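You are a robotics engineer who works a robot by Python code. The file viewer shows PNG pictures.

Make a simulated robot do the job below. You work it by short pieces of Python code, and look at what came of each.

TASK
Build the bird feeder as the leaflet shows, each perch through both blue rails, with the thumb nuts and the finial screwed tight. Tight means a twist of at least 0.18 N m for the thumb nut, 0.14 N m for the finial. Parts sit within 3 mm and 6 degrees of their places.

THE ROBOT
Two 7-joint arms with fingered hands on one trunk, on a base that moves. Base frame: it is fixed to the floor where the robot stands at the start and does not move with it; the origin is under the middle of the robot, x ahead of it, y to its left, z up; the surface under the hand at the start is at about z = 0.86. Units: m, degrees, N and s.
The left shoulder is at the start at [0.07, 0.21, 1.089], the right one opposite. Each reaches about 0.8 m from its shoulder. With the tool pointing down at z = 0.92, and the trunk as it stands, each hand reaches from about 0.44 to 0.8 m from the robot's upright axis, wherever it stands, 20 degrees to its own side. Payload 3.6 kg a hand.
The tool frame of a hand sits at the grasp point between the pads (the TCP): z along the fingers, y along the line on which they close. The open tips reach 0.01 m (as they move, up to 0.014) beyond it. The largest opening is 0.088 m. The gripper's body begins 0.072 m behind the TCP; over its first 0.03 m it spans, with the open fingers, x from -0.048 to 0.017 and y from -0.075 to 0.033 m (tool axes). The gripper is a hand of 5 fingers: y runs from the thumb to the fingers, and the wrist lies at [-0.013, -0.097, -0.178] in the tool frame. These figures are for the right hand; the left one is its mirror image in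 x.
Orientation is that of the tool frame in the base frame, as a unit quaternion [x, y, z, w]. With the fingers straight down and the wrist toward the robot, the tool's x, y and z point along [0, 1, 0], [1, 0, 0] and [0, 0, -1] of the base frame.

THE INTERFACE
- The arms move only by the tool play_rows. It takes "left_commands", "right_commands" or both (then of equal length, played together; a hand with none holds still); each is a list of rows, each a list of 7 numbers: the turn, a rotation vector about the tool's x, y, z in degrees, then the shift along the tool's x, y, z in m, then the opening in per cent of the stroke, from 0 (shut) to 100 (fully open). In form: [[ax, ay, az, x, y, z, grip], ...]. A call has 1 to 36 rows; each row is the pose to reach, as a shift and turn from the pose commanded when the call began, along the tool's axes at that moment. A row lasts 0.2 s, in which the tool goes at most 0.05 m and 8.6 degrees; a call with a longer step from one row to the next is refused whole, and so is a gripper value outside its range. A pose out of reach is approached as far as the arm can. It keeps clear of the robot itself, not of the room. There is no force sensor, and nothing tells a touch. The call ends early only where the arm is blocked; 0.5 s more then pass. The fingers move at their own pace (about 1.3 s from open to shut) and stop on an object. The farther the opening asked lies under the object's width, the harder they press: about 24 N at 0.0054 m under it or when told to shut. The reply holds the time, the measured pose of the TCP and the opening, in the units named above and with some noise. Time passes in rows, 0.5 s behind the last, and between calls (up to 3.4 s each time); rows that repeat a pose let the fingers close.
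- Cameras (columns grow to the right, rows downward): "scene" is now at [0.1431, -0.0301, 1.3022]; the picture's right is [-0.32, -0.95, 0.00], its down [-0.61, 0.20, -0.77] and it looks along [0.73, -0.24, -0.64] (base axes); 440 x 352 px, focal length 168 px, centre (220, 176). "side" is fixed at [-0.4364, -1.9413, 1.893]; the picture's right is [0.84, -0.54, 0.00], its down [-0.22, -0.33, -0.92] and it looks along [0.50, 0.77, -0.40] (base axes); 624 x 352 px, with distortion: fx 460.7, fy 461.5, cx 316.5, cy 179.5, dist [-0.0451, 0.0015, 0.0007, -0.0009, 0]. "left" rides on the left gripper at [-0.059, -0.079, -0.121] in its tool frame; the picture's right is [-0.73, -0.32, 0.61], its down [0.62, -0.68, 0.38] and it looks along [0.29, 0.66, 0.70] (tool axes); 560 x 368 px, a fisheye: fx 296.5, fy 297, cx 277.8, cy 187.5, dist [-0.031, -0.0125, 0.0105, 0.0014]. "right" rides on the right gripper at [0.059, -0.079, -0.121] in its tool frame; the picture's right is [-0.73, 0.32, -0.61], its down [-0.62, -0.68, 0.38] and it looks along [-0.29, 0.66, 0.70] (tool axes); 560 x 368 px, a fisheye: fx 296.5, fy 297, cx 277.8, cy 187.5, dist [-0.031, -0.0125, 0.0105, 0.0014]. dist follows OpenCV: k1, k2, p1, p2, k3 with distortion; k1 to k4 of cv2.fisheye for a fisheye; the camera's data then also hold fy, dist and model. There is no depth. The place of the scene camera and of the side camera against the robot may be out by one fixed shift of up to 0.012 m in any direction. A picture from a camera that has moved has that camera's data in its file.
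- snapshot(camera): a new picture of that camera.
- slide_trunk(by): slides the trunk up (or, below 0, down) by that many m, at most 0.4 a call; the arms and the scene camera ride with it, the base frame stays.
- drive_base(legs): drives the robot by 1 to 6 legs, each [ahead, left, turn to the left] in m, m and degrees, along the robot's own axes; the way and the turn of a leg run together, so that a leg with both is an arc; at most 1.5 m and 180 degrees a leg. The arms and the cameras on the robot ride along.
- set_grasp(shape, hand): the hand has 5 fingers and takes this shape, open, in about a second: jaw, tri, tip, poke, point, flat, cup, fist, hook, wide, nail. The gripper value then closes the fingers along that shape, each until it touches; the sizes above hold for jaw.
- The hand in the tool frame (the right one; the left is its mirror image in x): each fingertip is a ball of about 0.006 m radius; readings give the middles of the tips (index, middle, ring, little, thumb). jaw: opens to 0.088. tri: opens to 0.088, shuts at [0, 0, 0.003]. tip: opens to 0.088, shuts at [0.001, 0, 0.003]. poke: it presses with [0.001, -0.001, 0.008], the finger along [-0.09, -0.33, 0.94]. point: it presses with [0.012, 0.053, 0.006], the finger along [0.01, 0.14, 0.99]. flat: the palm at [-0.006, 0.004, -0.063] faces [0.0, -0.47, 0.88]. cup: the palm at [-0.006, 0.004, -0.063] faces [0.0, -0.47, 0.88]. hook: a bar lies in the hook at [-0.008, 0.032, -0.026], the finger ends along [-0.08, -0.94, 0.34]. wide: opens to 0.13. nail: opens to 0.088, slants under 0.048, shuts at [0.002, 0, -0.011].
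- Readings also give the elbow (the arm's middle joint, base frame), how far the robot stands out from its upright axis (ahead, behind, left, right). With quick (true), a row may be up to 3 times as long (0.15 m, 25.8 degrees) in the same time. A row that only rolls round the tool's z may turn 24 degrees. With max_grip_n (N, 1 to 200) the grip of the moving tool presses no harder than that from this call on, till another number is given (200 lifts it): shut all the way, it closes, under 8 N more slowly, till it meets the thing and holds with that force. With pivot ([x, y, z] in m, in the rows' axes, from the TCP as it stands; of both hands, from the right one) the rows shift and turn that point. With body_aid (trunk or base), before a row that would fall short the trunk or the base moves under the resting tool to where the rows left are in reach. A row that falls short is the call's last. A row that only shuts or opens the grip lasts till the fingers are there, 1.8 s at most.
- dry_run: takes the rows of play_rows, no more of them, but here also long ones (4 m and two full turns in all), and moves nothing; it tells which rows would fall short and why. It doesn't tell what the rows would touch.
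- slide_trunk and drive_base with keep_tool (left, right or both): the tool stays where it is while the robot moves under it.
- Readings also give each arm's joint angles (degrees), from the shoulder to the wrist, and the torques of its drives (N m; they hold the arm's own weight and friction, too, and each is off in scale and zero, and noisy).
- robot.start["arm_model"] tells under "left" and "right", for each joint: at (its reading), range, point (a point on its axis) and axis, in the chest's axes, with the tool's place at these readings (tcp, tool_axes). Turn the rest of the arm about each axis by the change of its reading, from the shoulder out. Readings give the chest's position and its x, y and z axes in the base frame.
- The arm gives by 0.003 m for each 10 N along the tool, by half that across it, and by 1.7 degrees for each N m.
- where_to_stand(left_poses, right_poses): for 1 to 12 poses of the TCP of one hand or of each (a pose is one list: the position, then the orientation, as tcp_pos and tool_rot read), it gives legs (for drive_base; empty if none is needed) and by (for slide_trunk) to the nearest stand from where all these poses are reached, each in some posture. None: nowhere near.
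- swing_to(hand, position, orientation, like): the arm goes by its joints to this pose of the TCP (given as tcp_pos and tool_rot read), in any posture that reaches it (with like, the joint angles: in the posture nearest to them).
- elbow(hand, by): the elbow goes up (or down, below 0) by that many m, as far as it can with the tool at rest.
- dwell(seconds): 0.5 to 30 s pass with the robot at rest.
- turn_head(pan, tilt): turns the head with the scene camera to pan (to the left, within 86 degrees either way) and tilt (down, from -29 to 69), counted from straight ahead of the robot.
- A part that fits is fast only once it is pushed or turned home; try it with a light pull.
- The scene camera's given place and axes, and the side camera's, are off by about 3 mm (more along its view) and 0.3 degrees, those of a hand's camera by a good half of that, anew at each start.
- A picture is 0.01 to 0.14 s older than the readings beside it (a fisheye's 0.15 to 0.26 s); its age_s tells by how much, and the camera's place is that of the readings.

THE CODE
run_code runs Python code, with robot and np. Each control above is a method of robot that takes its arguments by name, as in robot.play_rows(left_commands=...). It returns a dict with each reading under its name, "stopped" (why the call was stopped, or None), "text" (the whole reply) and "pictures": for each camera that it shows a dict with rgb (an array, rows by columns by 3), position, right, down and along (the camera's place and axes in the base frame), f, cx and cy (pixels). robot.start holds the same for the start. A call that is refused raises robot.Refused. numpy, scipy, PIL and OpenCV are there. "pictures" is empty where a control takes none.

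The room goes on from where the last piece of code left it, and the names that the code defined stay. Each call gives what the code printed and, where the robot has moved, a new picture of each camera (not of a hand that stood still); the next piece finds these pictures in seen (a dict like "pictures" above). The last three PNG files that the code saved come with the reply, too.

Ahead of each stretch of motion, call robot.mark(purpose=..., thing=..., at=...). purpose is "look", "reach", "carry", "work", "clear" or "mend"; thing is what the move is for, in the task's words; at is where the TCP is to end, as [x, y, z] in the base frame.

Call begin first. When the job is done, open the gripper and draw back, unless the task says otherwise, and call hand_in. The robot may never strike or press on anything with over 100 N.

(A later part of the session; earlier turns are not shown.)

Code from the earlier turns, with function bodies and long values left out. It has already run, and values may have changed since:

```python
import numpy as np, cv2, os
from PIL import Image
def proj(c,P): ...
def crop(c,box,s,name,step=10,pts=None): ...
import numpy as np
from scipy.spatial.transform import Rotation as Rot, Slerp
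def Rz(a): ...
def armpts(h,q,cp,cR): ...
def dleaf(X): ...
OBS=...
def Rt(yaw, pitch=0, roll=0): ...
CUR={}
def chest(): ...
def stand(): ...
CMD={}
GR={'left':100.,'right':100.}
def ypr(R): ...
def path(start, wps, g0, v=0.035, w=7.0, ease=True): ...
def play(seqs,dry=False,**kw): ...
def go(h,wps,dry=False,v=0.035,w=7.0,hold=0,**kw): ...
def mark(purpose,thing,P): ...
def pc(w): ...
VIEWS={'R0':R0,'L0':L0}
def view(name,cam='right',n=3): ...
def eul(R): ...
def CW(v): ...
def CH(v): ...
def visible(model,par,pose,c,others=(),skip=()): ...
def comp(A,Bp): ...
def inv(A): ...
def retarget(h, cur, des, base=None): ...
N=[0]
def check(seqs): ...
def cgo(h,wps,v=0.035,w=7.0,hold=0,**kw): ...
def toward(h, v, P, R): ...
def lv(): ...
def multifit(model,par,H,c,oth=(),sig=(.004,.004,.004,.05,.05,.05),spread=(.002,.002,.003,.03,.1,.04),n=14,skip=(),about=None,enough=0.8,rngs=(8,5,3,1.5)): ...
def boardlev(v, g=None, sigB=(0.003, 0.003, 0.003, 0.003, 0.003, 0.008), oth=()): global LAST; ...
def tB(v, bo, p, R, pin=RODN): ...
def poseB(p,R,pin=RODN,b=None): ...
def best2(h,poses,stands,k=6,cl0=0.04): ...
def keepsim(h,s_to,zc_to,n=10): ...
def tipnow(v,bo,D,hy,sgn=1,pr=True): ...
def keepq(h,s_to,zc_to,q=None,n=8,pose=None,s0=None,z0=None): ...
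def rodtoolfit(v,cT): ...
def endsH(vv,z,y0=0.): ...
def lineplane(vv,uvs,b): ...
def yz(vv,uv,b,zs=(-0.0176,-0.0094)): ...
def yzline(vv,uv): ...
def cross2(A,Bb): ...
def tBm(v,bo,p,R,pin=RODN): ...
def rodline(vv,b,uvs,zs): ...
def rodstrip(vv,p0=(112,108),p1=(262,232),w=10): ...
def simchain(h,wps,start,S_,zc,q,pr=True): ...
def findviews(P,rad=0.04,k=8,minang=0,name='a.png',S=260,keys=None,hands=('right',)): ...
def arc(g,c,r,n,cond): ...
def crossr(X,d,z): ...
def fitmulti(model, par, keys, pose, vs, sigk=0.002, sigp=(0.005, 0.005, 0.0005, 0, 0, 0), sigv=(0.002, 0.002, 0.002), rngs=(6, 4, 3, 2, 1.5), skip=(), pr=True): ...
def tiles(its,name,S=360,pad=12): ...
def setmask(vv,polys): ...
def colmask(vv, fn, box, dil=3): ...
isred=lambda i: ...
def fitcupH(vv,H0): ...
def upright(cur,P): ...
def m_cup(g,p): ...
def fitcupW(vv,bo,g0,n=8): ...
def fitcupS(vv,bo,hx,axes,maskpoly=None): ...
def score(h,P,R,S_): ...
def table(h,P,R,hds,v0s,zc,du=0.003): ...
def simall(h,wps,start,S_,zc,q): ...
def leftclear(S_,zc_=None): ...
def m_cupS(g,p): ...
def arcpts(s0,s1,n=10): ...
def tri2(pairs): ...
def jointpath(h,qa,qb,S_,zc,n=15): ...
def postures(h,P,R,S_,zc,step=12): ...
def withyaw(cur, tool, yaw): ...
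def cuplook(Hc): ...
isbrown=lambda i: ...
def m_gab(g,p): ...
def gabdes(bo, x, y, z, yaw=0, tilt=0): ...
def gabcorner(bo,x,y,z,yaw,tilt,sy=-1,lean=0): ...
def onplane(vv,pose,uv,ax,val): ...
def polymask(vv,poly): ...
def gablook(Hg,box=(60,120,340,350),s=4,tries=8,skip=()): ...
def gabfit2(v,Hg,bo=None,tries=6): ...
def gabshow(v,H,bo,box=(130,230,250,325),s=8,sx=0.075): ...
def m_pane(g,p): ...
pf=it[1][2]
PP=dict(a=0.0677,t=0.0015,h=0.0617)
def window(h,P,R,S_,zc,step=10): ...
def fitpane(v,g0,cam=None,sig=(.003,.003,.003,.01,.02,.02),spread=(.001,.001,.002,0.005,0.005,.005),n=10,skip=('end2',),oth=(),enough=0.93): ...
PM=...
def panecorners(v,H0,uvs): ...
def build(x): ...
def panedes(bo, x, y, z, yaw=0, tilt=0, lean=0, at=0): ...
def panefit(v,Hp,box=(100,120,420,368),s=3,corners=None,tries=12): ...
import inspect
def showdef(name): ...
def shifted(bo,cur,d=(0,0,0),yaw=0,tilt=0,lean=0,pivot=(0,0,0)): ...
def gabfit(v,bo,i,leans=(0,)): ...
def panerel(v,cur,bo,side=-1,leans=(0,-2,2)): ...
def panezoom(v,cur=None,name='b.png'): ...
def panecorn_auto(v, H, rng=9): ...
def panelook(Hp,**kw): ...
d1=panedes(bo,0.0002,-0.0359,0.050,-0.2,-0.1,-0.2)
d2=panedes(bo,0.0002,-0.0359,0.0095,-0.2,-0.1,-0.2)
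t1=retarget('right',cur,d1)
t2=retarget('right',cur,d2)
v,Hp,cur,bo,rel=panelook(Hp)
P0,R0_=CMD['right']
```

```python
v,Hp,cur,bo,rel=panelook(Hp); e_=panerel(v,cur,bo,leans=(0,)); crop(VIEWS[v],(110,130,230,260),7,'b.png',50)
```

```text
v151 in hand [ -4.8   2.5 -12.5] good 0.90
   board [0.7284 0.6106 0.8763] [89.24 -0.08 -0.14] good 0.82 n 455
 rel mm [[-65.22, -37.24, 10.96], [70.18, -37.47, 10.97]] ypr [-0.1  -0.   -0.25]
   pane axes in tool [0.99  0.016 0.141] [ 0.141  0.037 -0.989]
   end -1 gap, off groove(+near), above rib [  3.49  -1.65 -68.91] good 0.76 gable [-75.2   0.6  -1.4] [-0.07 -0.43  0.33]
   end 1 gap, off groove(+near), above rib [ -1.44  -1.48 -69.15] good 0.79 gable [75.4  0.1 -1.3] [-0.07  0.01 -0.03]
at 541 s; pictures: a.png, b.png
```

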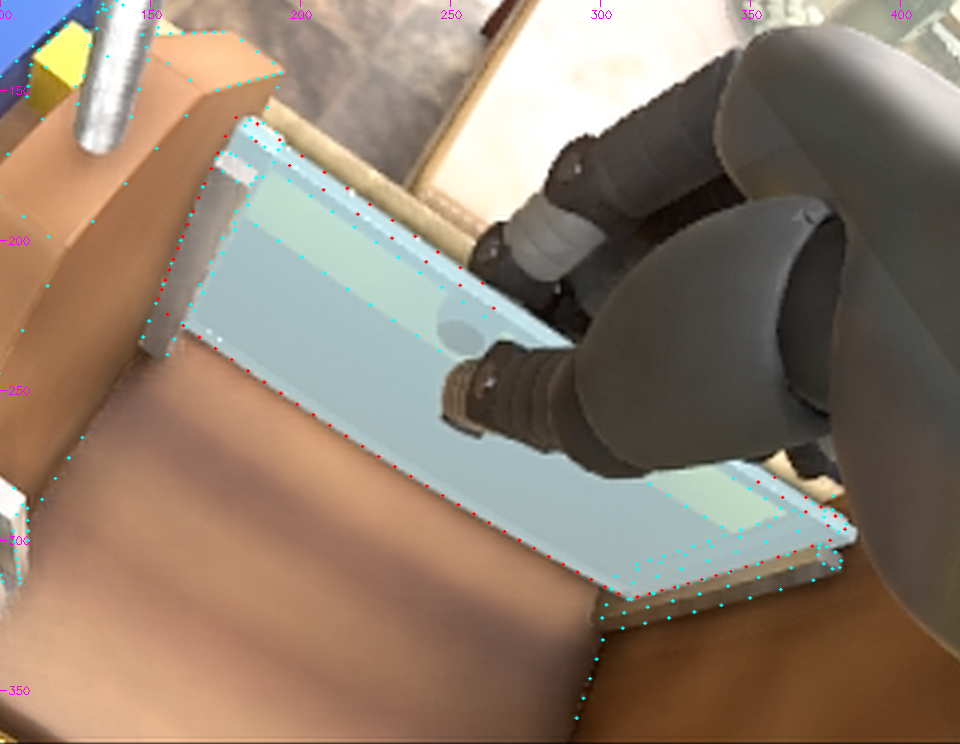

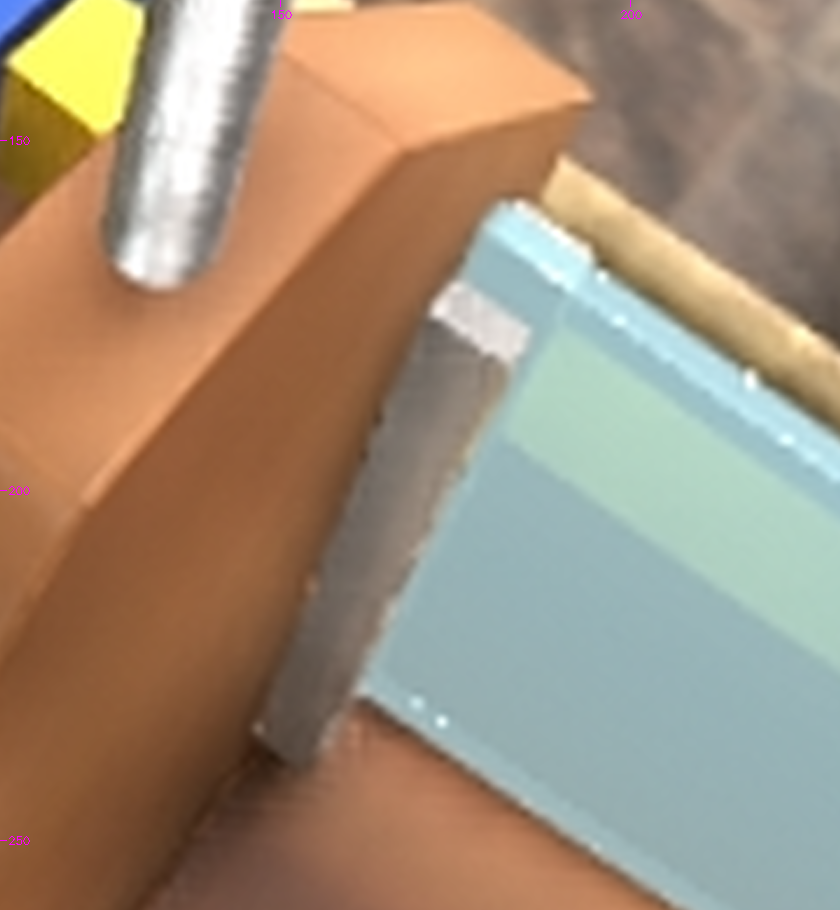

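```python
bo146=boardlev('v146'); gd,gp=gabfit('v146',bo146,6,(-3,))
im=crop(VIEWS['v146'],(228,300,308,340),13,None,10)
im=(255*(im/255.)**0.6).astype(np.uint8).copy()
for z in (0,5,10,15,20):
    for y in (0.0361-0.0063,):
        uv=np.ravel(proj(CW('v146'),gp[0]+gp[1]@[0.0129,-y if (gp[1]@[0,-y,0])@bo146[1][:,1]<0 else y,z/1000+0.0013]))
        cv2.circle(im,(int((uv[0]-228)*13),int((uv[1]-300)*13)),3,(255,0,0),-1)
Image.fromarray(im).save('a.png')
bo147=boardlev('v147'); gd,gp=gabfit('v147',bo147,6,(0,))
im=crop(VIEWS['v147'],(245,305,325,345),13,None,10)
im=(255*(im/255.)**0.6).astype(np.uint8).copy()
for z in (0,5,10,15,20):
    for y in (0.0361,):
        uv=np.ravel(proj(CW('v147'),gp[0]+gp[1]@[0.0129,-y if (gp[1]@[0,-y,0])@bo146[1][:,1]<0 else y,z/1000+0.0013]))
        cv2.circle(im,(int((uv[0]-245)*13),int((uv[1]-305)*13)),3,(255,0,0),-1)
Image.fromarray(im).save('b.png')
```

```text
board [0.7295 0.6102 0.8756] [89.39 -0.1  -0.04] good 0.78 n 561
   board [0.7288 0.6102 0.8762] [89.28 -0.1  -0.12] good 0.89 n 584
at 541 s; pictures: a.png, b.png
```

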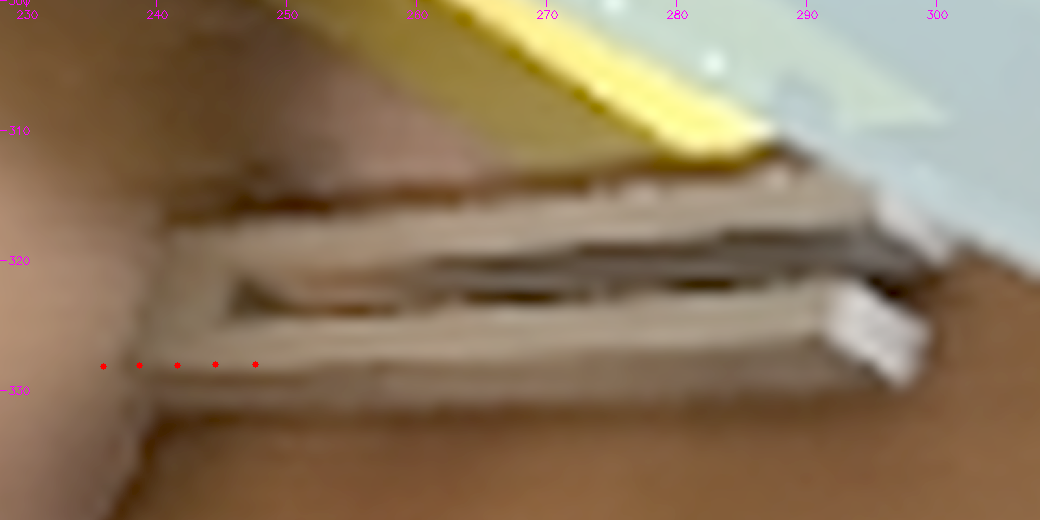

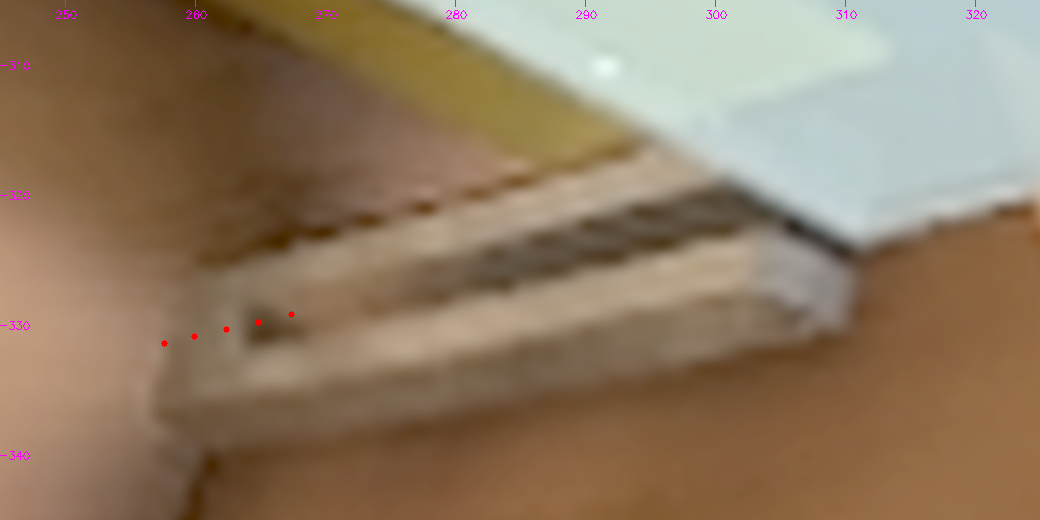

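```python
PANE1=(np.array([0,-0.0360,0.0845]),np.eye(3))
print('pf',pf[0],eul(pf[1]) )
for k in ('v138','v139','v140','v141','v142','v143'):
    P_,R_=VIEWS[k]['tcp']; print(k,np.round(P_,4),ypr(R_).round(1))
ims=[VIEWS[k]['rgb'] for k in ('v138','v139','v140','v141')]
Image.fromarray(np.concatenate([np.concatenate(ims[:2],1),np.concatenate(ims[2:],1)],0)).save('a.png')
print(OBS)
showdef('simchain'); showdef('simall')
```

```text
pf [0.75630681 0.11273436 0.93949392] [90.67012253  0.01355682  0.81548963]
v138 [0.7009 0.559  1.0696] [22.5  0.1 11.9]
v139 [0.6956 0.1195 0.9691] [ 0.8 -0.1 12.2]
v140 [0.6976 0.1194 0.9287] [ 0.3  0.2 11.9]
v141 [0.6971 0.121  0.9705] [ 0.3  0.2 11.9]
v142 [0.7629 0.615  1.0523] [3.  2.8 8.9]
v143 [0.7649 0.6172 1.037 ] [0.1 2.8 9.7]
{'jars': ([0.93, 0.17, 0.8], [1.15, 0.52, 1.04]), 'grinder': ([0.96, -0.14, 0.8], [1.16, 0.08, 1.2]), 'panes': ([0.685, 0.04, 0.8], [0.75, 0.185, 0.947]), 'table': ([0.33, -0.21, 0], [0.85, 0.93, 0.87]), 'feeder': ([0.7, 0.52, 0.8], [0.76, 0.7, 0.97])}
simchain not found
simall not found
at 541 s; pictures: a.png
```

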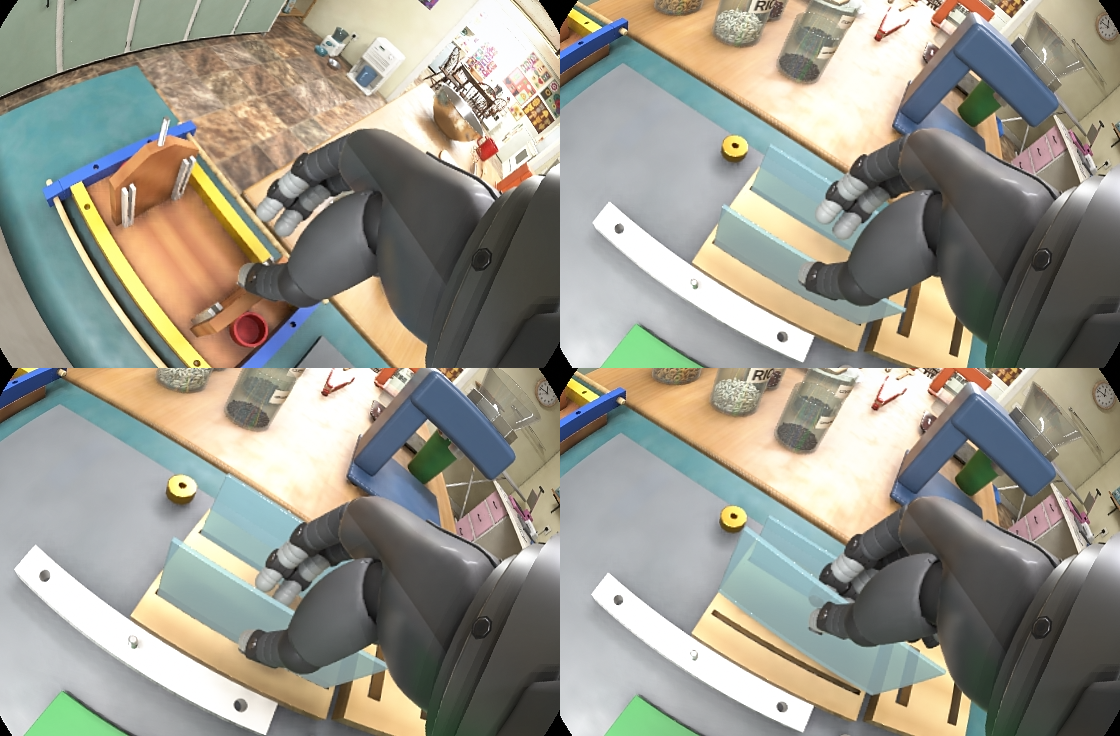

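```python
OBS['feeder']=([0.68,0.52,0.8],[0.78,0.70,1.025])
P0,R0_=CMD['right']; Rg=Rt(0.7,0,12); Pg=pf[0]+[0,0.008,-0.012]
g=pc(0.022)
wps=[(P0+[0,0,0.004],R0_,g,0.001),(P0+[0,0,0.0045],R0_,g,0.001),(P0+[-0.002,0,0.112],R0_,g,0.025),(np.array([0.756,0.45,1.06]),Rt(0.5,1,10),g),(Pg+[0,0.04,0.085],Rg,g),(Pg+[0,0,0.040],Rg,g,0.025)]
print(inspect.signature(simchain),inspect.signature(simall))
print(simchain('right',wps[2:]))
```

```text
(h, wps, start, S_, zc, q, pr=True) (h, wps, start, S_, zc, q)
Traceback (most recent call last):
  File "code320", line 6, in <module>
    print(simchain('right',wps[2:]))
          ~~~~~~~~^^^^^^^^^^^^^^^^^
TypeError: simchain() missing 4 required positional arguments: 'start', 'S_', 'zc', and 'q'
at 541 s; pictures: none, as the robot has not moved
```

```python
def simnow(h,wps,pr=True): return simchain(h,wps,CMD[h],stand(),CUR['chest position'][2],np.array(CUR[h+'_joint angles']),pr)
OBS['feeder']=([0.68,0.52,0.8],[0.78,0.70,0.90])
o=simnow('right',wps[2:]+[(Pg,Rg,g)])
s=path(CMD['right'],wps,GR['right']); print(len(s),check({'right':s}))
```

```text
[0.761 0.619 1.056] [0. 2. 8.] [  89.   49. -103.   65.   56.  -62.   88.] [19, 0.067, 'leaf', 0.0]
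     [0.756 0.45  1.06 ] [ 0.  1. 10.] [  92.   82. -104.   95.   52.  -60.   86.] [18, 0.124, 'leaf', 0.0]
     [0.756 0.161 1.012] [ 1.  0. 12.] [  86.  117. -109.   92.   74.  -31.   46.] [24, 0.149, 'panes', 0.0001]
     [0.756 0.121 0.967] [ 1.  0. 12.] [  88.  116. -119.   83.   85.  -21.   34.] [28, 0.104, 'panes', 0.0001]
     [0.756 0.121 0.927] [ 1.  0. 12.] [  91.  112. -130.   78.   87.  -13.   34.] [17, 0.064, 'panes', 0.0]
29 True
at 541 s; pictures: scene, side
```

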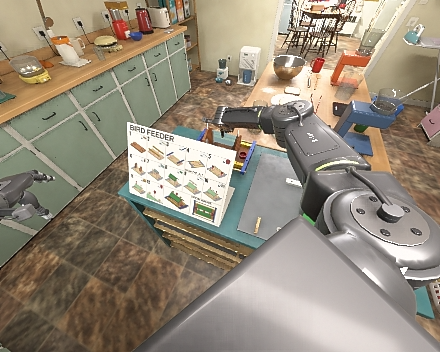

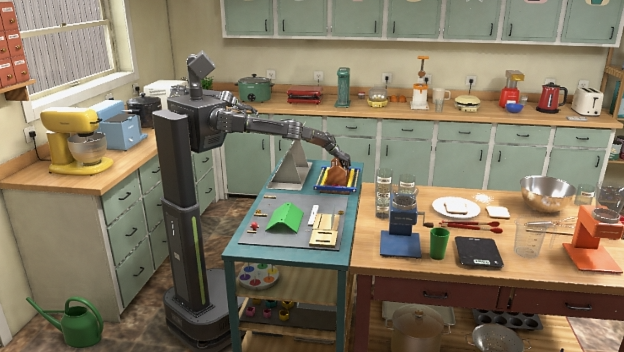

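```python
mark('clear','first pane',wps[2][0])
r=go('right',[(P0+[0,0,0.0035],R0_,g,0.0012),wps[2]],hold=0)
mark('reach','second pane',Pg)
r=go('right',wps[3:],hold=3)
```

```text
right P [0.7624 0.6188 1.0579] ypr [-0.07  1.9   7.82] err mm [ 1.4 -0.3  2.4] open 0.0221 
   q [90.3, 50.4, -103.2, 66.1, 56.3, -63.1, 87.9] tq [15.25, -0.57, 5.25, -1.07, -0.4, 0.14, 0.06] elbow [0.539 0.315 1.284] clear {'leaf': 0.12}
   stand [ 0.027  0.315 56.6  ] chest z 1.2933 t 544.7
right P [0.7568 0.1194 0.9664] ypr [ 0.51 -0.   12.13] err mm [ 0.5 -1.4 -1.1] open 0.0221 
   q [87.5, 117.0, -117.9, 83.7, 85.5, -21.9, 32.8] tq [-1.06, 0.02, 5.13, -0.46, -0.07, 0.58, 0.17] elbow [0.412 0.001 1.281] clear {'panes': 0.103}
   stand [ 0.027  0.315 56.6  ] chest z 1.2893 t 549.7
at 550 s; pictures: scene, right, side
```

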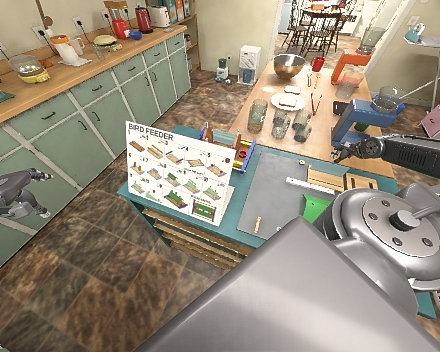

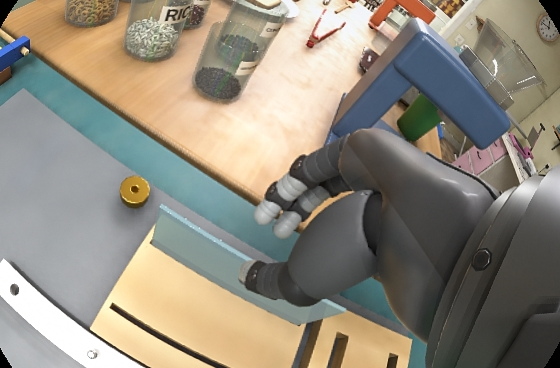

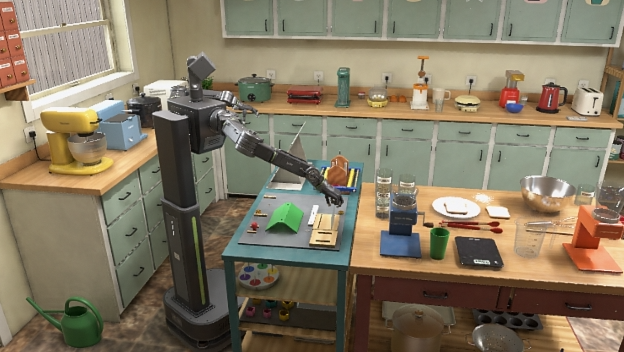

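```python
N[0]+=1; v=lv(); view(v,'right',4)
polymask(v,[(236,285),(238,258),(256,256),(252,205),(300,150),(345,122),(560,120),(560,368),(420,368),(420,340),(385,300),(372,283),(345,292),(318,305),(290,308),(270,298)])
p2,gd=fitpane(v,pf,skip=('end2','bot','bottom')); print(p2[0],eul(p2[1]),gd)
box=(130,180,370,350); s=4
im=crop(VIEWS[v],box,s,None,50).copy()
uv,nr,V=visible(m_pane,PP,p2,CW(v))
for q_ in uv[V]: cv2.circle(im,(int((q_[0]-box[0])*s*8),int((q_[1]-box[1])*s*8)),12,(255,0,0),-1,cv2.LINE_AA,3)
Image.fromarray(im).save('a.png'); VN=v
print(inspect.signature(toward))
```

```text
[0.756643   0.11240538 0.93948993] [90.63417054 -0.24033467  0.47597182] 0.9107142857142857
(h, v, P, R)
at 550 s; pictures: a.png
```

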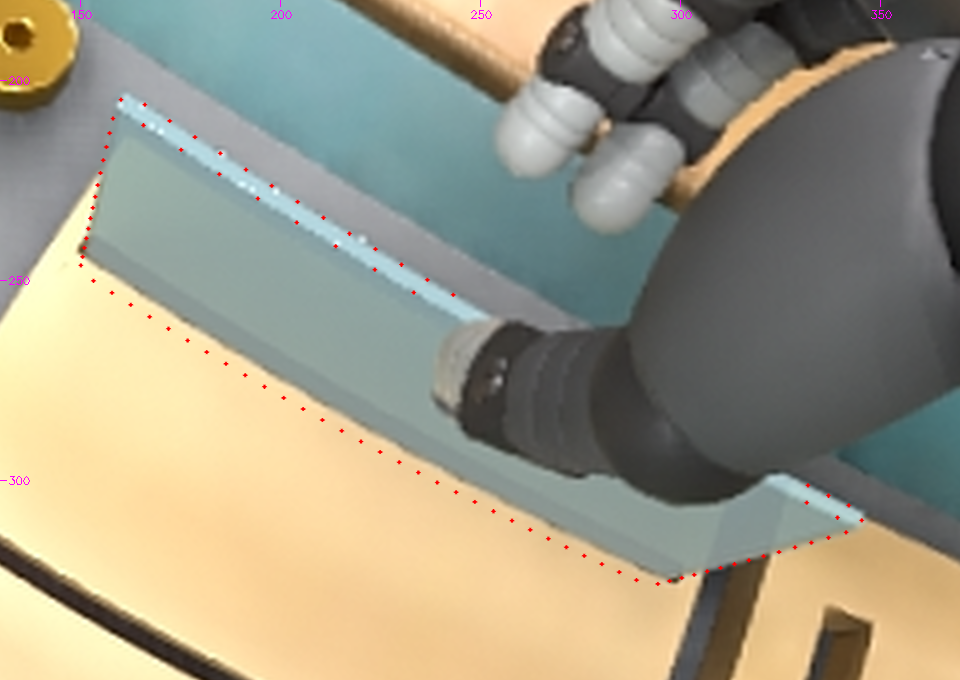

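```python
Pg=p2[0]+[-0.0012,0.008,-0.0125]; t=toward('right',v,Pg,Rg); print(t[0],ypr(t[1]))
Pc=t[0]*0.5+Pg*0.5
mark('reach','second pane',Pc)
s=path(CMD['right'],[(Pc,Rg,g,0.012)],g); s=s+[s[-1]]+[(Pc,Rg,0)]*4
r=play({'right':s},max_grip_n=12)
mark('carry','second pane',[0.693,0.617,0.948])
r=go('right',[(Pc+[0,0,0.018],Rg,0,0.006),(Pc+[-0.003,0.01,0.075],Rg,0,0.02)],hold=3)
print(CUR['right_fingertips'])
```

```text
[0.75417514 0.1227984  0.92841578] [ 0.9273039   0.09922017 11.85812376]
right P [0.7573 0.1224 0.9268] ypr [ 0.62  0.01 12.12] err mm [ 2.5  0.8 -0.9] open 0.0008 
   q [89.2, 112.5, -127.6, 79.6, 86.4, -14.1, 34.9] tq [-0.37, -0.01, 4.67, -1.21, 0.04, 0.46, 0.09] elbow [0.427 0.015 1.272] clear {'panes': 0.064}
   stand [ 0.027  0.315 56.6  ] chest z 1.2893 t 553.4
right P [0.7514 0.1295 1.0025] ypr [ 0.62  0.01 12.12] err mm [-0.4 -2.1 -0.2] open 0.0016 
   q [84.9, 120.1, -109.8, 89.4, 81.3, -27.9, 36.9] tq [-0.38, 1.6, 5.76, -0.58, 0.02, 0.55, 0.13] elbow [ 0.397 -0.006  1.292] clear {}
   stand [ 0.027  0.315 56.6  ] chest z 1.2912 t 555.7
[[0.0052, 0.0059, 0.0028], [-0.0083, 0.0045, 0.0036], [-0.021, -0.004, -0.0552], [-0.031, -0.005, -0.0594], [-0.0014, -0.0051, 0.002]]
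at 556 s; pictures: scene, right, side
```

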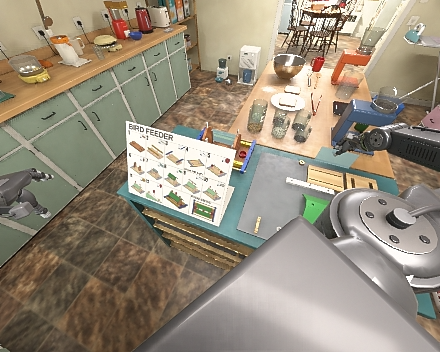

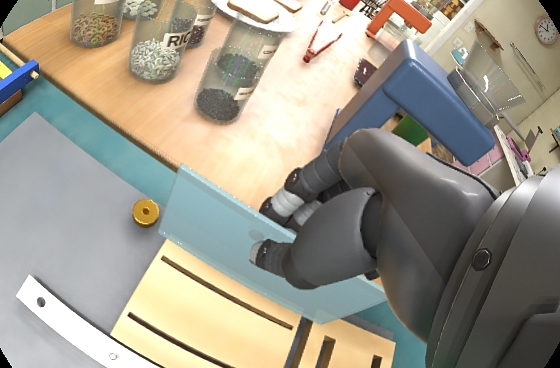

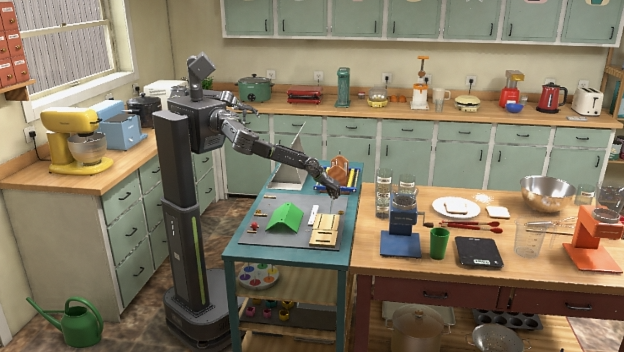

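```python
N[0]+=1; v=lv(); view(v,'right',4); polymask(v,PM); VN2=v
H0=(np.array([-0.0056,0.001,-0.0135]),Rot.from_rotvec(np.radians([0,-3,0])).as_matrix()@VIEWS_H if False else Hp[1])
H=panecorn_auto(v,H0)
Hp,gd=multifit(m_pane,PP,H,CH(v),sig=(.002,.002,.002,.03,.03,.03),spread=(.0004,.0004,.0005,.015,.015,.02),about=np.zeros(3),enough=0.93,n=6,rngs=(4,3,2,1.5),skip=('end2',))
print(Hp[0]*1000,Hp[1][:,0],Hp[1][:,2],gd)
box=(130,140,420,350); s=3
im=crop(VIEWS[v],box,s,None,50).copy()
uv,nr,V=visible(m_pane,PP,Hp,CH(v))
for q_ in uv[V]: cv2.circle(im,(int((q_[0]-box[0])*s*8),int((q_[1]-box[1])*s*8)),10,(255,0,0),-1,cv2.LINE_AA,3)
Image.fromarray(im).save('a.png')
bo=(np.array([0.7288,0.6102,0.8757]),Rz(89.3))
def tcpfor(des,H): return comp(des,inv(H))
tA=tcpfor(panedes(bo,0,0.0365,0.112),Hp); tB=tcpfor(panedes(bo,0,0.0365,0.094),Hp); tC=tcpfor(panedes(bo,0,0.0365,0.010),Hp)
print(tA[0],ypr(tA[1]))
wps=[(np.array([0.70,0.33,1.05]),tA[1],0),(tA[0]+[0,-0.05,0.002],tA[1],0),(tA[0],tA[1],0),(tB[0],tB[1],0),(tC[0],tC[1],0)]
o=simnow('right',wps)
```

```text
[ -7.43205614   2.03073566 -15.55023439] [0.98097627 0.00681904 0.19400788] [ 0.19301487  0.07259346 -0.97850675] 0.9743589743589743
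[0.69133588 0.62095219 1.04637107] [-0.30826114  4.16296051 11.15859802]
     [0.7  0.33 1.05] [-0.  4. 11.] [  89.  108. -104.  117.   42.  -56.   88.] [25, 0.134, 'leaf', 0.0001]
     [0.691 0.571 1.048] [-0.  4. 11.] [  90.   64. -104.   96.   44.  -70.  106.] [11, 0.072, 'leaf', 0.0]
     [0.691 0.621 1.046] [-0.  4. 11.] [  89.   55. -103.   87.   46.  -70.  106.] [11, 0.07, 'leaf', 0.0]
     [0.691 0.621 1.028] [-0.  4. 11.] [  87.   54. -104.   85.   45.  -68.  107.] [13, 0.058, 'leaf', 0.0]
     [0.691 0.621 0.944] [-0.  4. 11.] [  78.   49. -106.   77.   39.  -60.  114.] [15, 0.022, 'leaf', 0.0]
at 556 s; pictures: a.png
```

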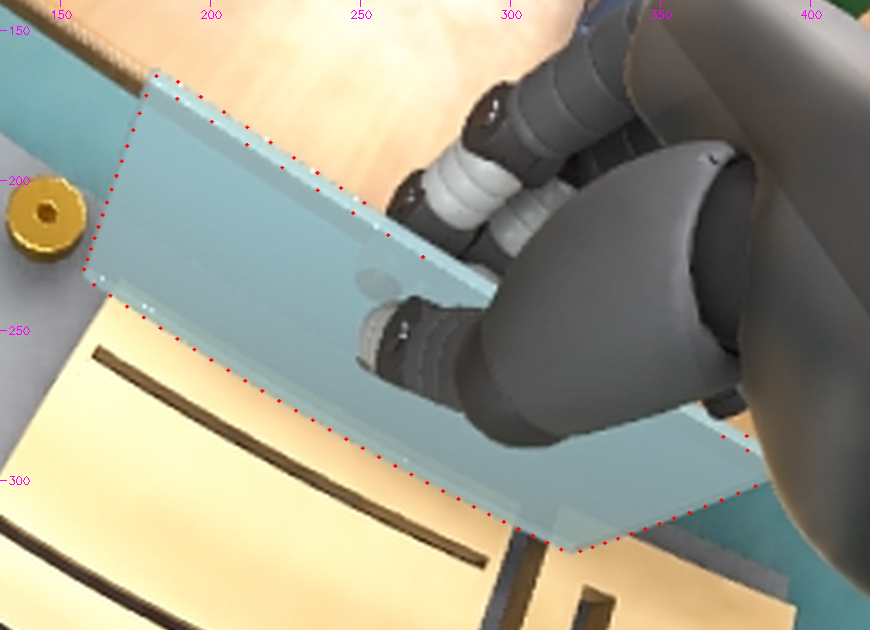

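```python
showdef('clear'); showdef('postures'); showdef('armpts')
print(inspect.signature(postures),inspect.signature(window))
```

```text
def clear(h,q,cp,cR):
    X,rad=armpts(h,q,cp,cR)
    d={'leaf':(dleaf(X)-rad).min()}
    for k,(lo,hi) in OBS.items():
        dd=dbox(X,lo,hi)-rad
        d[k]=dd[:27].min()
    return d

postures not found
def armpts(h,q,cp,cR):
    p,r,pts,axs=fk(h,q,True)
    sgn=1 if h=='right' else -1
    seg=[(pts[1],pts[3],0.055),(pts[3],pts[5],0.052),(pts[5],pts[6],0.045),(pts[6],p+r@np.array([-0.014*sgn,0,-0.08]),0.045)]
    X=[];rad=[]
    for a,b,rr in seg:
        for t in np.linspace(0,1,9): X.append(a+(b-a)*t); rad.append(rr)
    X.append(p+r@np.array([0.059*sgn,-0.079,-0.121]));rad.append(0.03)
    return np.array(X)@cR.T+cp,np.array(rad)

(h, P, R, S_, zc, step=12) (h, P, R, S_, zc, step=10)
at 556 s; pictures: none, as the robot has not moved
```

```python
showdef('dleaf')
for pitch in (4.2,1.5):
  for zc in (1.29,1.35):
    R_=Rt(-0.3,pitch,11.1)
    ps=postures('right',tC[0],R_,stand(),zc)
    print(pitch,zc,type(ps),len(ps))
    for p_ in ps[:12]: print('   ',[np.round(x,3) if not isinstance(x,str) else x for x in p_])
```

```text
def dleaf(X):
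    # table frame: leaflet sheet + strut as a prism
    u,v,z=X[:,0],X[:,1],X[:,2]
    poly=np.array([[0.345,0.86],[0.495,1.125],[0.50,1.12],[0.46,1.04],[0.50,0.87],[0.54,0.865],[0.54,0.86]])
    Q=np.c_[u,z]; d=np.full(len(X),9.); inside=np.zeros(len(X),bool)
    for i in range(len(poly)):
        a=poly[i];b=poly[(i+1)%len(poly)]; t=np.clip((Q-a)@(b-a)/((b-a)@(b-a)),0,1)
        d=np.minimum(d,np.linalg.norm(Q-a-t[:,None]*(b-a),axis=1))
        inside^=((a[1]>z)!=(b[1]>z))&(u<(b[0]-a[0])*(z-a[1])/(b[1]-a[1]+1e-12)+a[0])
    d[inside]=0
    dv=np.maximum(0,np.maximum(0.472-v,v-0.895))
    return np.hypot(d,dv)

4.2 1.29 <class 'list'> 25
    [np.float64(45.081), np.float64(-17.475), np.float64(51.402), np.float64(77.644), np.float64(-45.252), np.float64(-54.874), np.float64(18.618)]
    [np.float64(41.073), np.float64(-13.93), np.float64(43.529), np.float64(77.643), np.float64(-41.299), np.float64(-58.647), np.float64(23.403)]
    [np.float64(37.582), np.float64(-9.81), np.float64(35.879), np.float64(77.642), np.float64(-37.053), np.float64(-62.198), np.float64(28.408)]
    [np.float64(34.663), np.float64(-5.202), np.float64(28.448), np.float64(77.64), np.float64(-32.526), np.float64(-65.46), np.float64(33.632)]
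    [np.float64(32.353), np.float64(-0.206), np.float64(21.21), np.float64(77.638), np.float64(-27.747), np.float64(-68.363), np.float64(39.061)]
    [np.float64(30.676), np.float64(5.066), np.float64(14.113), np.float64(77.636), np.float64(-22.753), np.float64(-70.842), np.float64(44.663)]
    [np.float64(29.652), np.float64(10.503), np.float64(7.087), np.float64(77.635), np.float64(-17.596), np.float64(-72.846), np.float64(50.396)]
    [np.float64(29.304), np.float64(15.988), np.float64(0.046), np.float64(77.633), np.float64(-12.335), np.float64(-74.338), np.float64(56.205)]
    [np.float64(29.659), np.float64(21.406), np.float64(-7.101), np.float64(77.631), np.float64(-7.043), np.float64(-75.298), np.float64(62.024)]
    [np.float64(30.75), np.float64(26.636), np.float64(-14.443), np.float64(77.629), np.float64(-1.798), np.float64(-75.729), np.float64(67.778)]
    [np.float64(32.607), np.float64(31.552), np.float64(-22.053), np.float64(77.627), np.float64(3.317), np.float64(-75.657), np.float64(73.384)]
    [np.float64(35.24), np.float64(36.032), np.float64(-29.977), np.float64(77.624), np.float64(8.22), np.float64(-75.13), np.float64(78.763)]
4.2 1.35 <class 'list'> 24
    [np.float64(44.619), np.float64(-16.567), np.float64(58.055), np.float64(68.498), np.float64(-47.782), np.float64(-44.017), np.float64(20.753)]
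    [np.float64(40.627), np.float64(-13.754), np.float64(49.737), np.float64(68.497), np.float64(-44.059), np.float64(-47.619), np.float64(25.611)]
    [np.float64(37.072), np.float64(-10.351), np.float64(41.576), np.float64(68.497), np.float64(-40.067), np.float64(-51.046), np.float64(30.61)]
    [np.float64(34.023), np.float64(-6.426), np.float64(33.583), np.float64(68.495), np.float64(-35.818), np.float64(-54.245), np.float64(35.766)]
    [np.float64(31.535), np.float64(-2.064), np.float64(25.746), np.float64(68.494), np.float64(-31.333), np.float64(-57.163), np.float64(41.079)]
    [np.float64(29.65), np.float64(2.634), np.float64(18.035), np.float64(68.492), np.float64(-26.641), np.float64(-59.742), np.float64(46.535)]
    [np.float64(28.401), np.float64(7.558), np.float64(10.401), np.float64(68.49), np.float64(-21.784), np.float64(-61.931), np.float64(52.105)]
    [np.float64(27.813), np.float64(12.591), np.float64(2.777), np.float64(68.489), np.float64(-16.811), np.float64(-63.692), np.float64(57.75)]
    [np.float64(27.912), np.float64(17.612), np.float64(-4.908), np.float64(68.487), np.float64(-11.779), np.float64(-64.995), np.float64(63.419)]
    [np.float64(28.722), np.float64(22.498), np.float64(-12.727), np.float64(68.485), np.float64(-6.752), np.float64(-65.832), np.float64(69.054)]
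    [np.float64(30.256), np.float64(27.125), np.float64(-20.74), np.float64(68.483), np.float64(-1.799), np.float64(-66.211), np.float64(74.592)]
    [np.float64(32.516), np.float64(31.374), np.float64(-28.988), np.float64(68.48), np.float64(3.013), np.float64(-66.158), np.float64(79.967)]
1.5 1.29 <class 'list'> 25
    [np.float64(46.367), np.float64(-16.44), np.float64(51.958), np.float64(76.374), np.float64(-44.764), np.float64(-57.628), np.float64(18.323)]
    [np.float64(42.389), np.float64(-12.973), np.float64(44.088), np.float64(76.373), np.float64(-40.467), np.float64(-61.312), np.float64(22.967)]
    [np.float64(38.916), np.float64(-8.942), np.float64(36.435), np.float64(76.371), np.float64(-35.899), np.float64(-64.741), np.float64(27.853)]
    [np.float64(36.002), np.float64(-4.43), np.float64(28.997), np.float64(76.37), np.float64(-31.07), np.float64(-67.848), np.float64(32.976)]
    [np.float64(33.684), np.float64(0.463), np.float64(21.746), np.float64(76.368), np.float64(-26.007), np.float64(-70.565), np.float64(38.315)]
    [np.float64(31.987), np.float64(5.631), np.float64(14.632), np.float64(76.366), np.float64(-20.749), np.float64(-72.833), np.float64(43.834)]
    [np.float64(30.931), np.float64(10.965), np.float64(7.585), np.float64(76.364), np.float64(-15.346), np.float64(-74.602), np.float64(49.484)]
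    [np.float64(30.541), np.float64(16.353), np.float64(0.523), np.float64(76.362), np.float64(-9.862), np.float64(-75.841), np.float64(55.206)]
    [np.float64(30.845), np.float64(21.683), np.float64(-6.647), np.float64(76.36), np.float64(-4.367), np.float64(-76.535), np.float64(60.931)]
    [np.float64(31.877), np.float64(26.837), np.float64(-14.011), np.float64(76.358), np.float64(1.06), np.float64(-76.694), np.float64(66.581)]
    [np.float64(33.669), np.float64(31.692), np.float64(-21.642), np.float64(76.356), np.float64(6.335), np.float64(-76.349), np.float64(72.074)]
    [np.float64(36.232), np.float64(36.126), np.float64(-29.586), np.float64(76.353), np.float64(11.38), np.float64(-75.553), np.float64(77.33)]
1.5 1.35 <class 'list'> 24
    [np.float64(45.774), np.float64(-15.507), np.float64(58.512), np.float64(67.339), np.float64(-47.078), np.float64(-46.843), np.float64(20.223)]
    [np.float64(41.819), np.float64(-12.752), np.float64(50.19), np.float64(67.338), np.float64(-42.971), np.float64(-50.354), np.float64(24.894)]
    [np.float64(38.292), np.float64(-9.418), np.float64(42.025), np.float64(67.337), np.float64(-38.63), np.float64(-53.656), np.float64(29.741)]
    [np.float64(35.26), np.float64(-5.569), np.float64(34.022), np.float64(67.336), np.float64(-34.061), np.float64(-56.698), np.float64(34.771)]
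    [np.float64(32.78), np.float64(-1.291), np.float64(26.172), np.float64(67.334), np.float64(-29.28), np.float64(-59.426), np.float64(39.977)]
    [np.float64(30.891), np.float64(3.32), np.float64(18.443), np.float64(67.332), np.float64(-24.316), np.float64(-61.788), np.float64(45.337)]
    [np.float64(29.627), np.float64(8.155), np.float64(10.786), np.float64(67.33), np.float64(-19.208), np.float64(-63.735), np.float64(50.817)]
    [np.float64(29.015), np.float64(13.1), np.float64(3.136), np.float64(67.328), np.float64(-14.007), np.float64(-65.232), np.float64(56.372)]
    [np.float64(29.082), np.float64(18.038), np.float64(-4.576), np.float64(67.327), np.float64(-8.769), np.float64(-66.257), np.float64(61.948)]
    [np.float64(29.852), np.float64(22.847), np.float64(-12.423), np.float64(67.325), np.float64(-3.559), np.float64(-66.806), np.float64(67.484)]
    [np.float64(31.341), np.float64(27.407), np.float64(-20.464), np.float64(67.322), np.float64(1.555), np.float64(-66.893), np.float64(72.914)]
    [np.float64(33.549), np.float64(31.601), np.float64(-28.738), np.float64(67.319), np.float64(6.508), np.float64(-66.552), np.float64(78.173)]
at 556 s; pictures: none, as the robot has not moved
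```

```python
cp,cR=chest()
for pitch in (4.2,1.5):
  for dz in (0,0.05):
    R_=Rt(-0.3,pitch,11.1)
    ps=postures('right',tC[0],R_,stand(),cp[2]+dz)
    print(pitch,dz)
    for q in ps:
        if q[0]>60 and q[2]<0:
            X,rad=armpts('right',q,cp+[0,0,dz],cR); d=dleaf(X)-rad; print('   ',q.round(0),d.min().round(3),d.argmin(),X[d.argmin()].round(3),'cam',d[-1].round(3))
```

```text
4.2 0
    [ 63.  50. -83.  77.  31. -66. 105.] 0.013 14 [0.562 0.47  1.141] cam 0.085
    [ 69.  50. -92.  77.  35. -64. 108.] 0.017 14 [0.563 0.472 1.147] cam 0.085
    [  75.   50. -101.   77.   38.  -62.  112.] 0.02 15 [0.57  0.507 1.138] cam 0.085
    [  80.   49. -110.   77.   41.  -59.  115.] 0.021 15 [0.57  0.509 1.142] cam 0.085
    [  86.   47. -119.   77.   44.  -56.  119.] 0.023 15 [0.57  0.511 1.146] cam 0.085
    [  91.   45. -128.   77.   47.  -53.  123.] 0.024 15 [0.57  0.514 1.15 ] cam 0.085
    [  95.   42. -137.   77.   50.  -50.  127.] 0.024 16 [0.575 0.545 1.131] cam 0.085
    [  99.   38. -146.   77.   53.  -46.  131.] 0.023 16 [0.574 0.547 1.133] cam 0.085
4.2 0.05
    [ 64.  46. -92.  70.  31. -59. 111.] 0.017 15 [0.566 0.508 1.14 ] cam 0.085
    [  69.   46. -101.   70.   34.  -56.  115.] 0.019 15 [0.567 0.51  1.144] cam 0.085
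    [  74.   45. -110.   70.   38.  -54.  119.] 0.021 15 [0.568 0.513 1.148] cam 0.085
    [  79.   43. -120.   70.   41.  -52.  123.] 0.023 15 [0.568 0.515 1.151] cam 0.085
    [  84.   41. -129.   70.   44.  -49.  127.] 0.023 16 [0.574 0.545 1.131] cam 0.085
    [  88.   38. -138.   70.   47.  -45.  131.] 0.023 16 [0.574 0.547 1.133] cam 0.085
1.5 0
    [ 64.  50. -82.  76.  35. -65. 102.] 0.019 14 [0.567 0.47  1.145] cam 0.089
    [ 70.  50. -92.  76.  38. -63. 106.] 0.023 14 [0.568 0.472 1.151] cam 0.089
    [  75.   50. -101.   76.   41.  -60.  109.] 0.026 14 [0.569 0.474 1.157] cam 0.089
    [  81.   49. -110.   76.   45.  -58.  113.] 0.028 15 [0.576 0.509 1.146] cam 0.089
    [  86.   47. -119.   76.   48.  -55.  116.] 0.03 15 [0.576 0.511 1.15 ] cam 0.089
    [  91.   45. -128.   76.   51.  -51.  119.] 0.031 15 [0.576 0.513 1.154] cam 0.089
    [  96.   42. -137.   76.   54.  -48.  123.] 0.031 16 [0.582 0.545 1.135] cam 0.089
    [  99.   38. -146.   76.   57.  -44.  127.] 0.031 16 [0.581 0.546 1.137] cam 0.089
1.5 0.05
    [ 65.  46. -92.  69.  35. -57. 108.] 0.024 14 [0.564 0.477 1.161] cam 0.089
    [  70.   46. -101.   69.   39.  -55.  112.] 0.027 15 [0.573 0.51  1.148] cam 0.089
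    [  75.   45. -110.   69.   42.  -52.  116.] 0.028 15 [0.574 0.512 1.152] cam 0.089
    [  80.   43. -120.   69.   45.  -50.  119.] 0.03 15 [0.574 0.515 1.156] cam 0.089
    [  84.   41. -129.   69.   49.  -47.  123.] 0.031 16 [0.581 0.545 1.136] cam 0.089
    [  88.   38. -138.   69.   52.  -43.  127.] 0.031 16 [0.581 0.547 1.138] cam 0.089
at 556 s; pictures: none, as the robot has not moved
```

```python
tB=tcpfor(panedes(bo,0,0.0365,0.099),Hp)
wps=[(np.array([0.695,0.33,1.05]),tA[1],0,0.04),(tA[0]+[0,-0.05,0.002],tA[1],0,0.04),(tA[0]+[0,0,0.002],tA[1],0,0.02),(tB[0],tB[1],0,0.006)]
mark('carry','second pane',tC[0])
r=cgo('right',wps,hold=4)
```

```text
right P [0.6912 0.6204 1.036 ] ypr [-0.41  4.05 11.53] err mm [-0.2 -0.6  2.6] open 0.0007 
   q [88.0, 55.3, -103.3, 87.1, 45.1, -69.3, 106.9] tq [13.35, 0.69, 5.53, -0.39, -0.54, 0.09, 0.09] elbow [0.545 0.292 1.276] clear {'leaf': 0.064}
   stand [ 0.027  0.315 56.6  ] chest z 1.2915 t 561.3
at 561 s; pictures: scene, right, side
```

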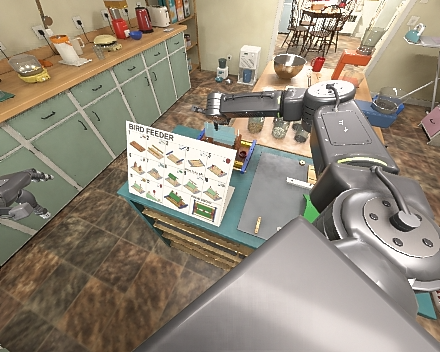

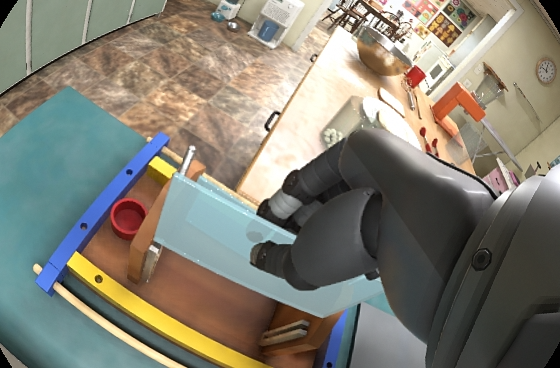

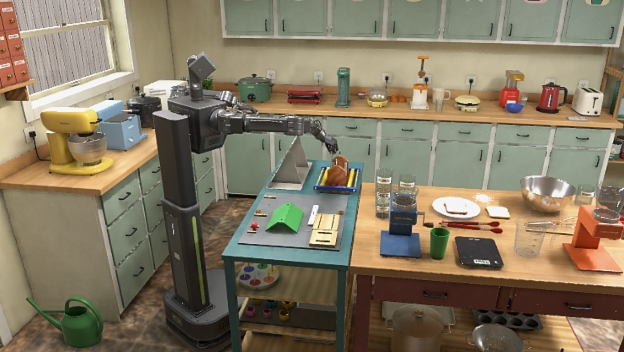

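```python
v,Hp,cur,bo,rel=panelook(Hp); e_=panerel(v,cur,bo,side=1,leans=(0,)); panezoom(v)
```

```text
v154 in hand [ -6.6   2.3 -15.1] good 0.99
   board [0.7294 0.6092 0.8755] [89.39  0.01 -0.17] good 0.83 n 678
 rel mm [[-67.66, 30.18, 101.18], [67.24, 41.84, 99.9]] ypr [4.94 0.54 0.74]
   pane axes in tool [ 0.977 -0.081  0.199] [ 0.206  0.081 -0.975]
   end -1 gap, off groove(+near), above rib [ 1.51 -6.2  20.99] good 0.83 gable [-75.    0.5  -1.3] [ 0.33 -0.36  0.15]
   end 1 gap, off groove(+near), above rib [ 1.66  5.86 19.82] good 0.67 gable [75.3 -0.1 -1.3] [-0.01  0.12 -0.  ]
at 561 s; pictures: a.png, b.png
```

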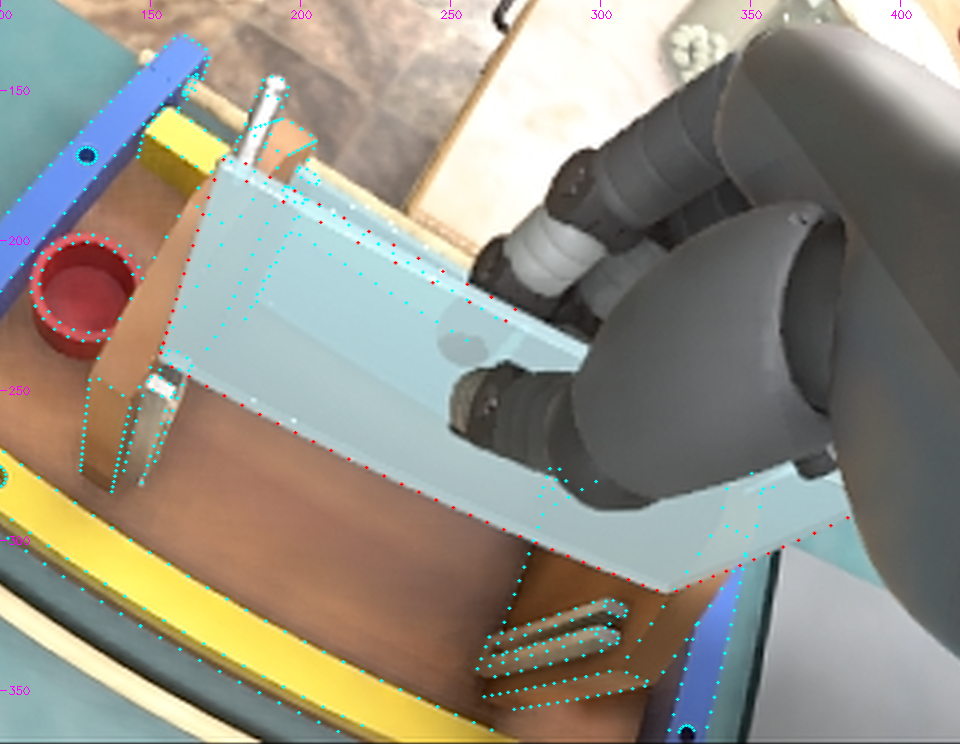

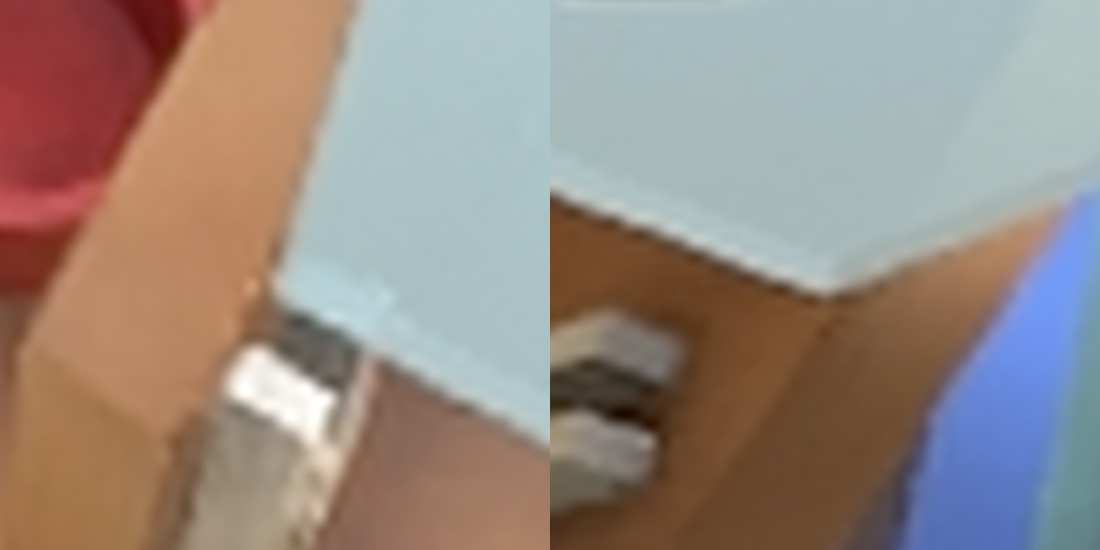

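```python
d1=panedes(bo,0.0001,0.0363,0.0995,-0.2,-0.3,0); d2=panedes(bo,0.0001,0.0363,0.0845,-0.2,-0.3,0)
t1=retarget('right',cur,d1); t2=retarget('right',cur,d2)
print(t2[0],ypr(t2[1]))
r=cgo('right',[(t1[0],t1[1],0,0.003),(t2[0],t2[1],0,0.004)],w=2.0,hold=4)
print(CUR['right_fingertips'])
```

```text
[0.69137987 0.62052258 1.01808269] [-5.5157169   4.83668211 12.07562133]
right P [0.6924 0.6188 1.0178] ypr [-5.26  5.06 12.34] err mm [ 1.  -1.7 -0.3] open 0.0 
   q [86.6, 53.5, -104.9, 85.9, 43.0, -70.7, 113.9] tq [13.97, 0.49, 5.29, -0.2, -0.53, 0.01, 0.15] elbow [0.545 0.298 1.272] clear {'leaf': 0.045}
   stand [ 0.027  0.315 56.6  ] chest z 1.2907 t 564.0
[[0.0071, 0.0042, 0.0027], [-0.0083, 0.0045, 0.0036], [-0.0207, -0.0027, -0.0545], [-0.031, -0.005, -0.0594], [-0.0015, -0.0066, 0.0025]]
at 564 s; pictures: scene, right, side
```

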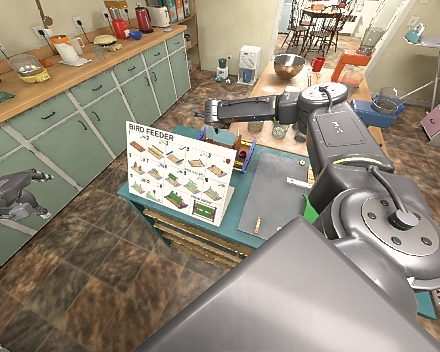

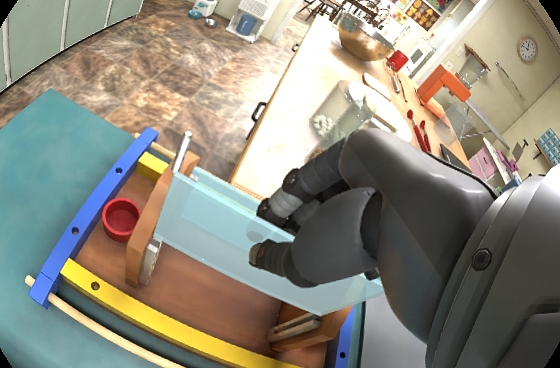

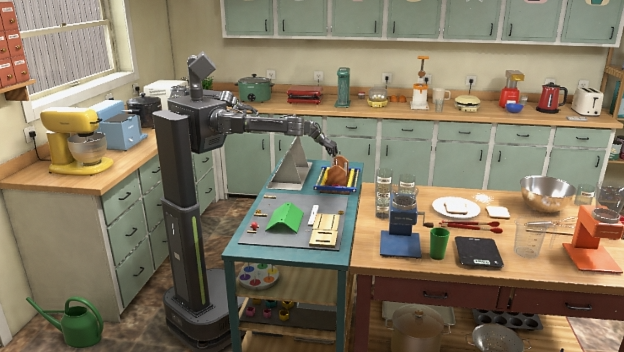

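```python
v,Hp,cur,bo,rel=panelook(Hp); e_=panerel(v,cur,bo,side=1,leans=(0,)); panezoom(v)
```

```text
v155 in hand [ -7.1   1.6 -14.8] good 1.00
   board [0.7287 0.6106 0.8749] [89.24 -0.06 -0.14] good 0.87 n 663
 rel mm [[-66.98, 33.08, 81.84], [68.36, 33.25, 85.96]] ypr [ 0.07 -1.75 -2.61]
   pane axes in tool [ 0.982 -0.077  0.175] [ 0.179  0.042 -0.983]
   end -1 gap, off groove(+near), above rib [ 2.16 -3.38  1.68] good 0.85 gable [-75.    0.3  -1.3] [ 0.51 -0.27  0.05]
   end 1 gap, off groove(+near), above rib [ 0.41 -2.83  5.81] good 0.74 gable [75.3 -0.1 -1.2] [-0.02  0.07 -0.01]
at 564 s; pictures: a.png, b.png
```

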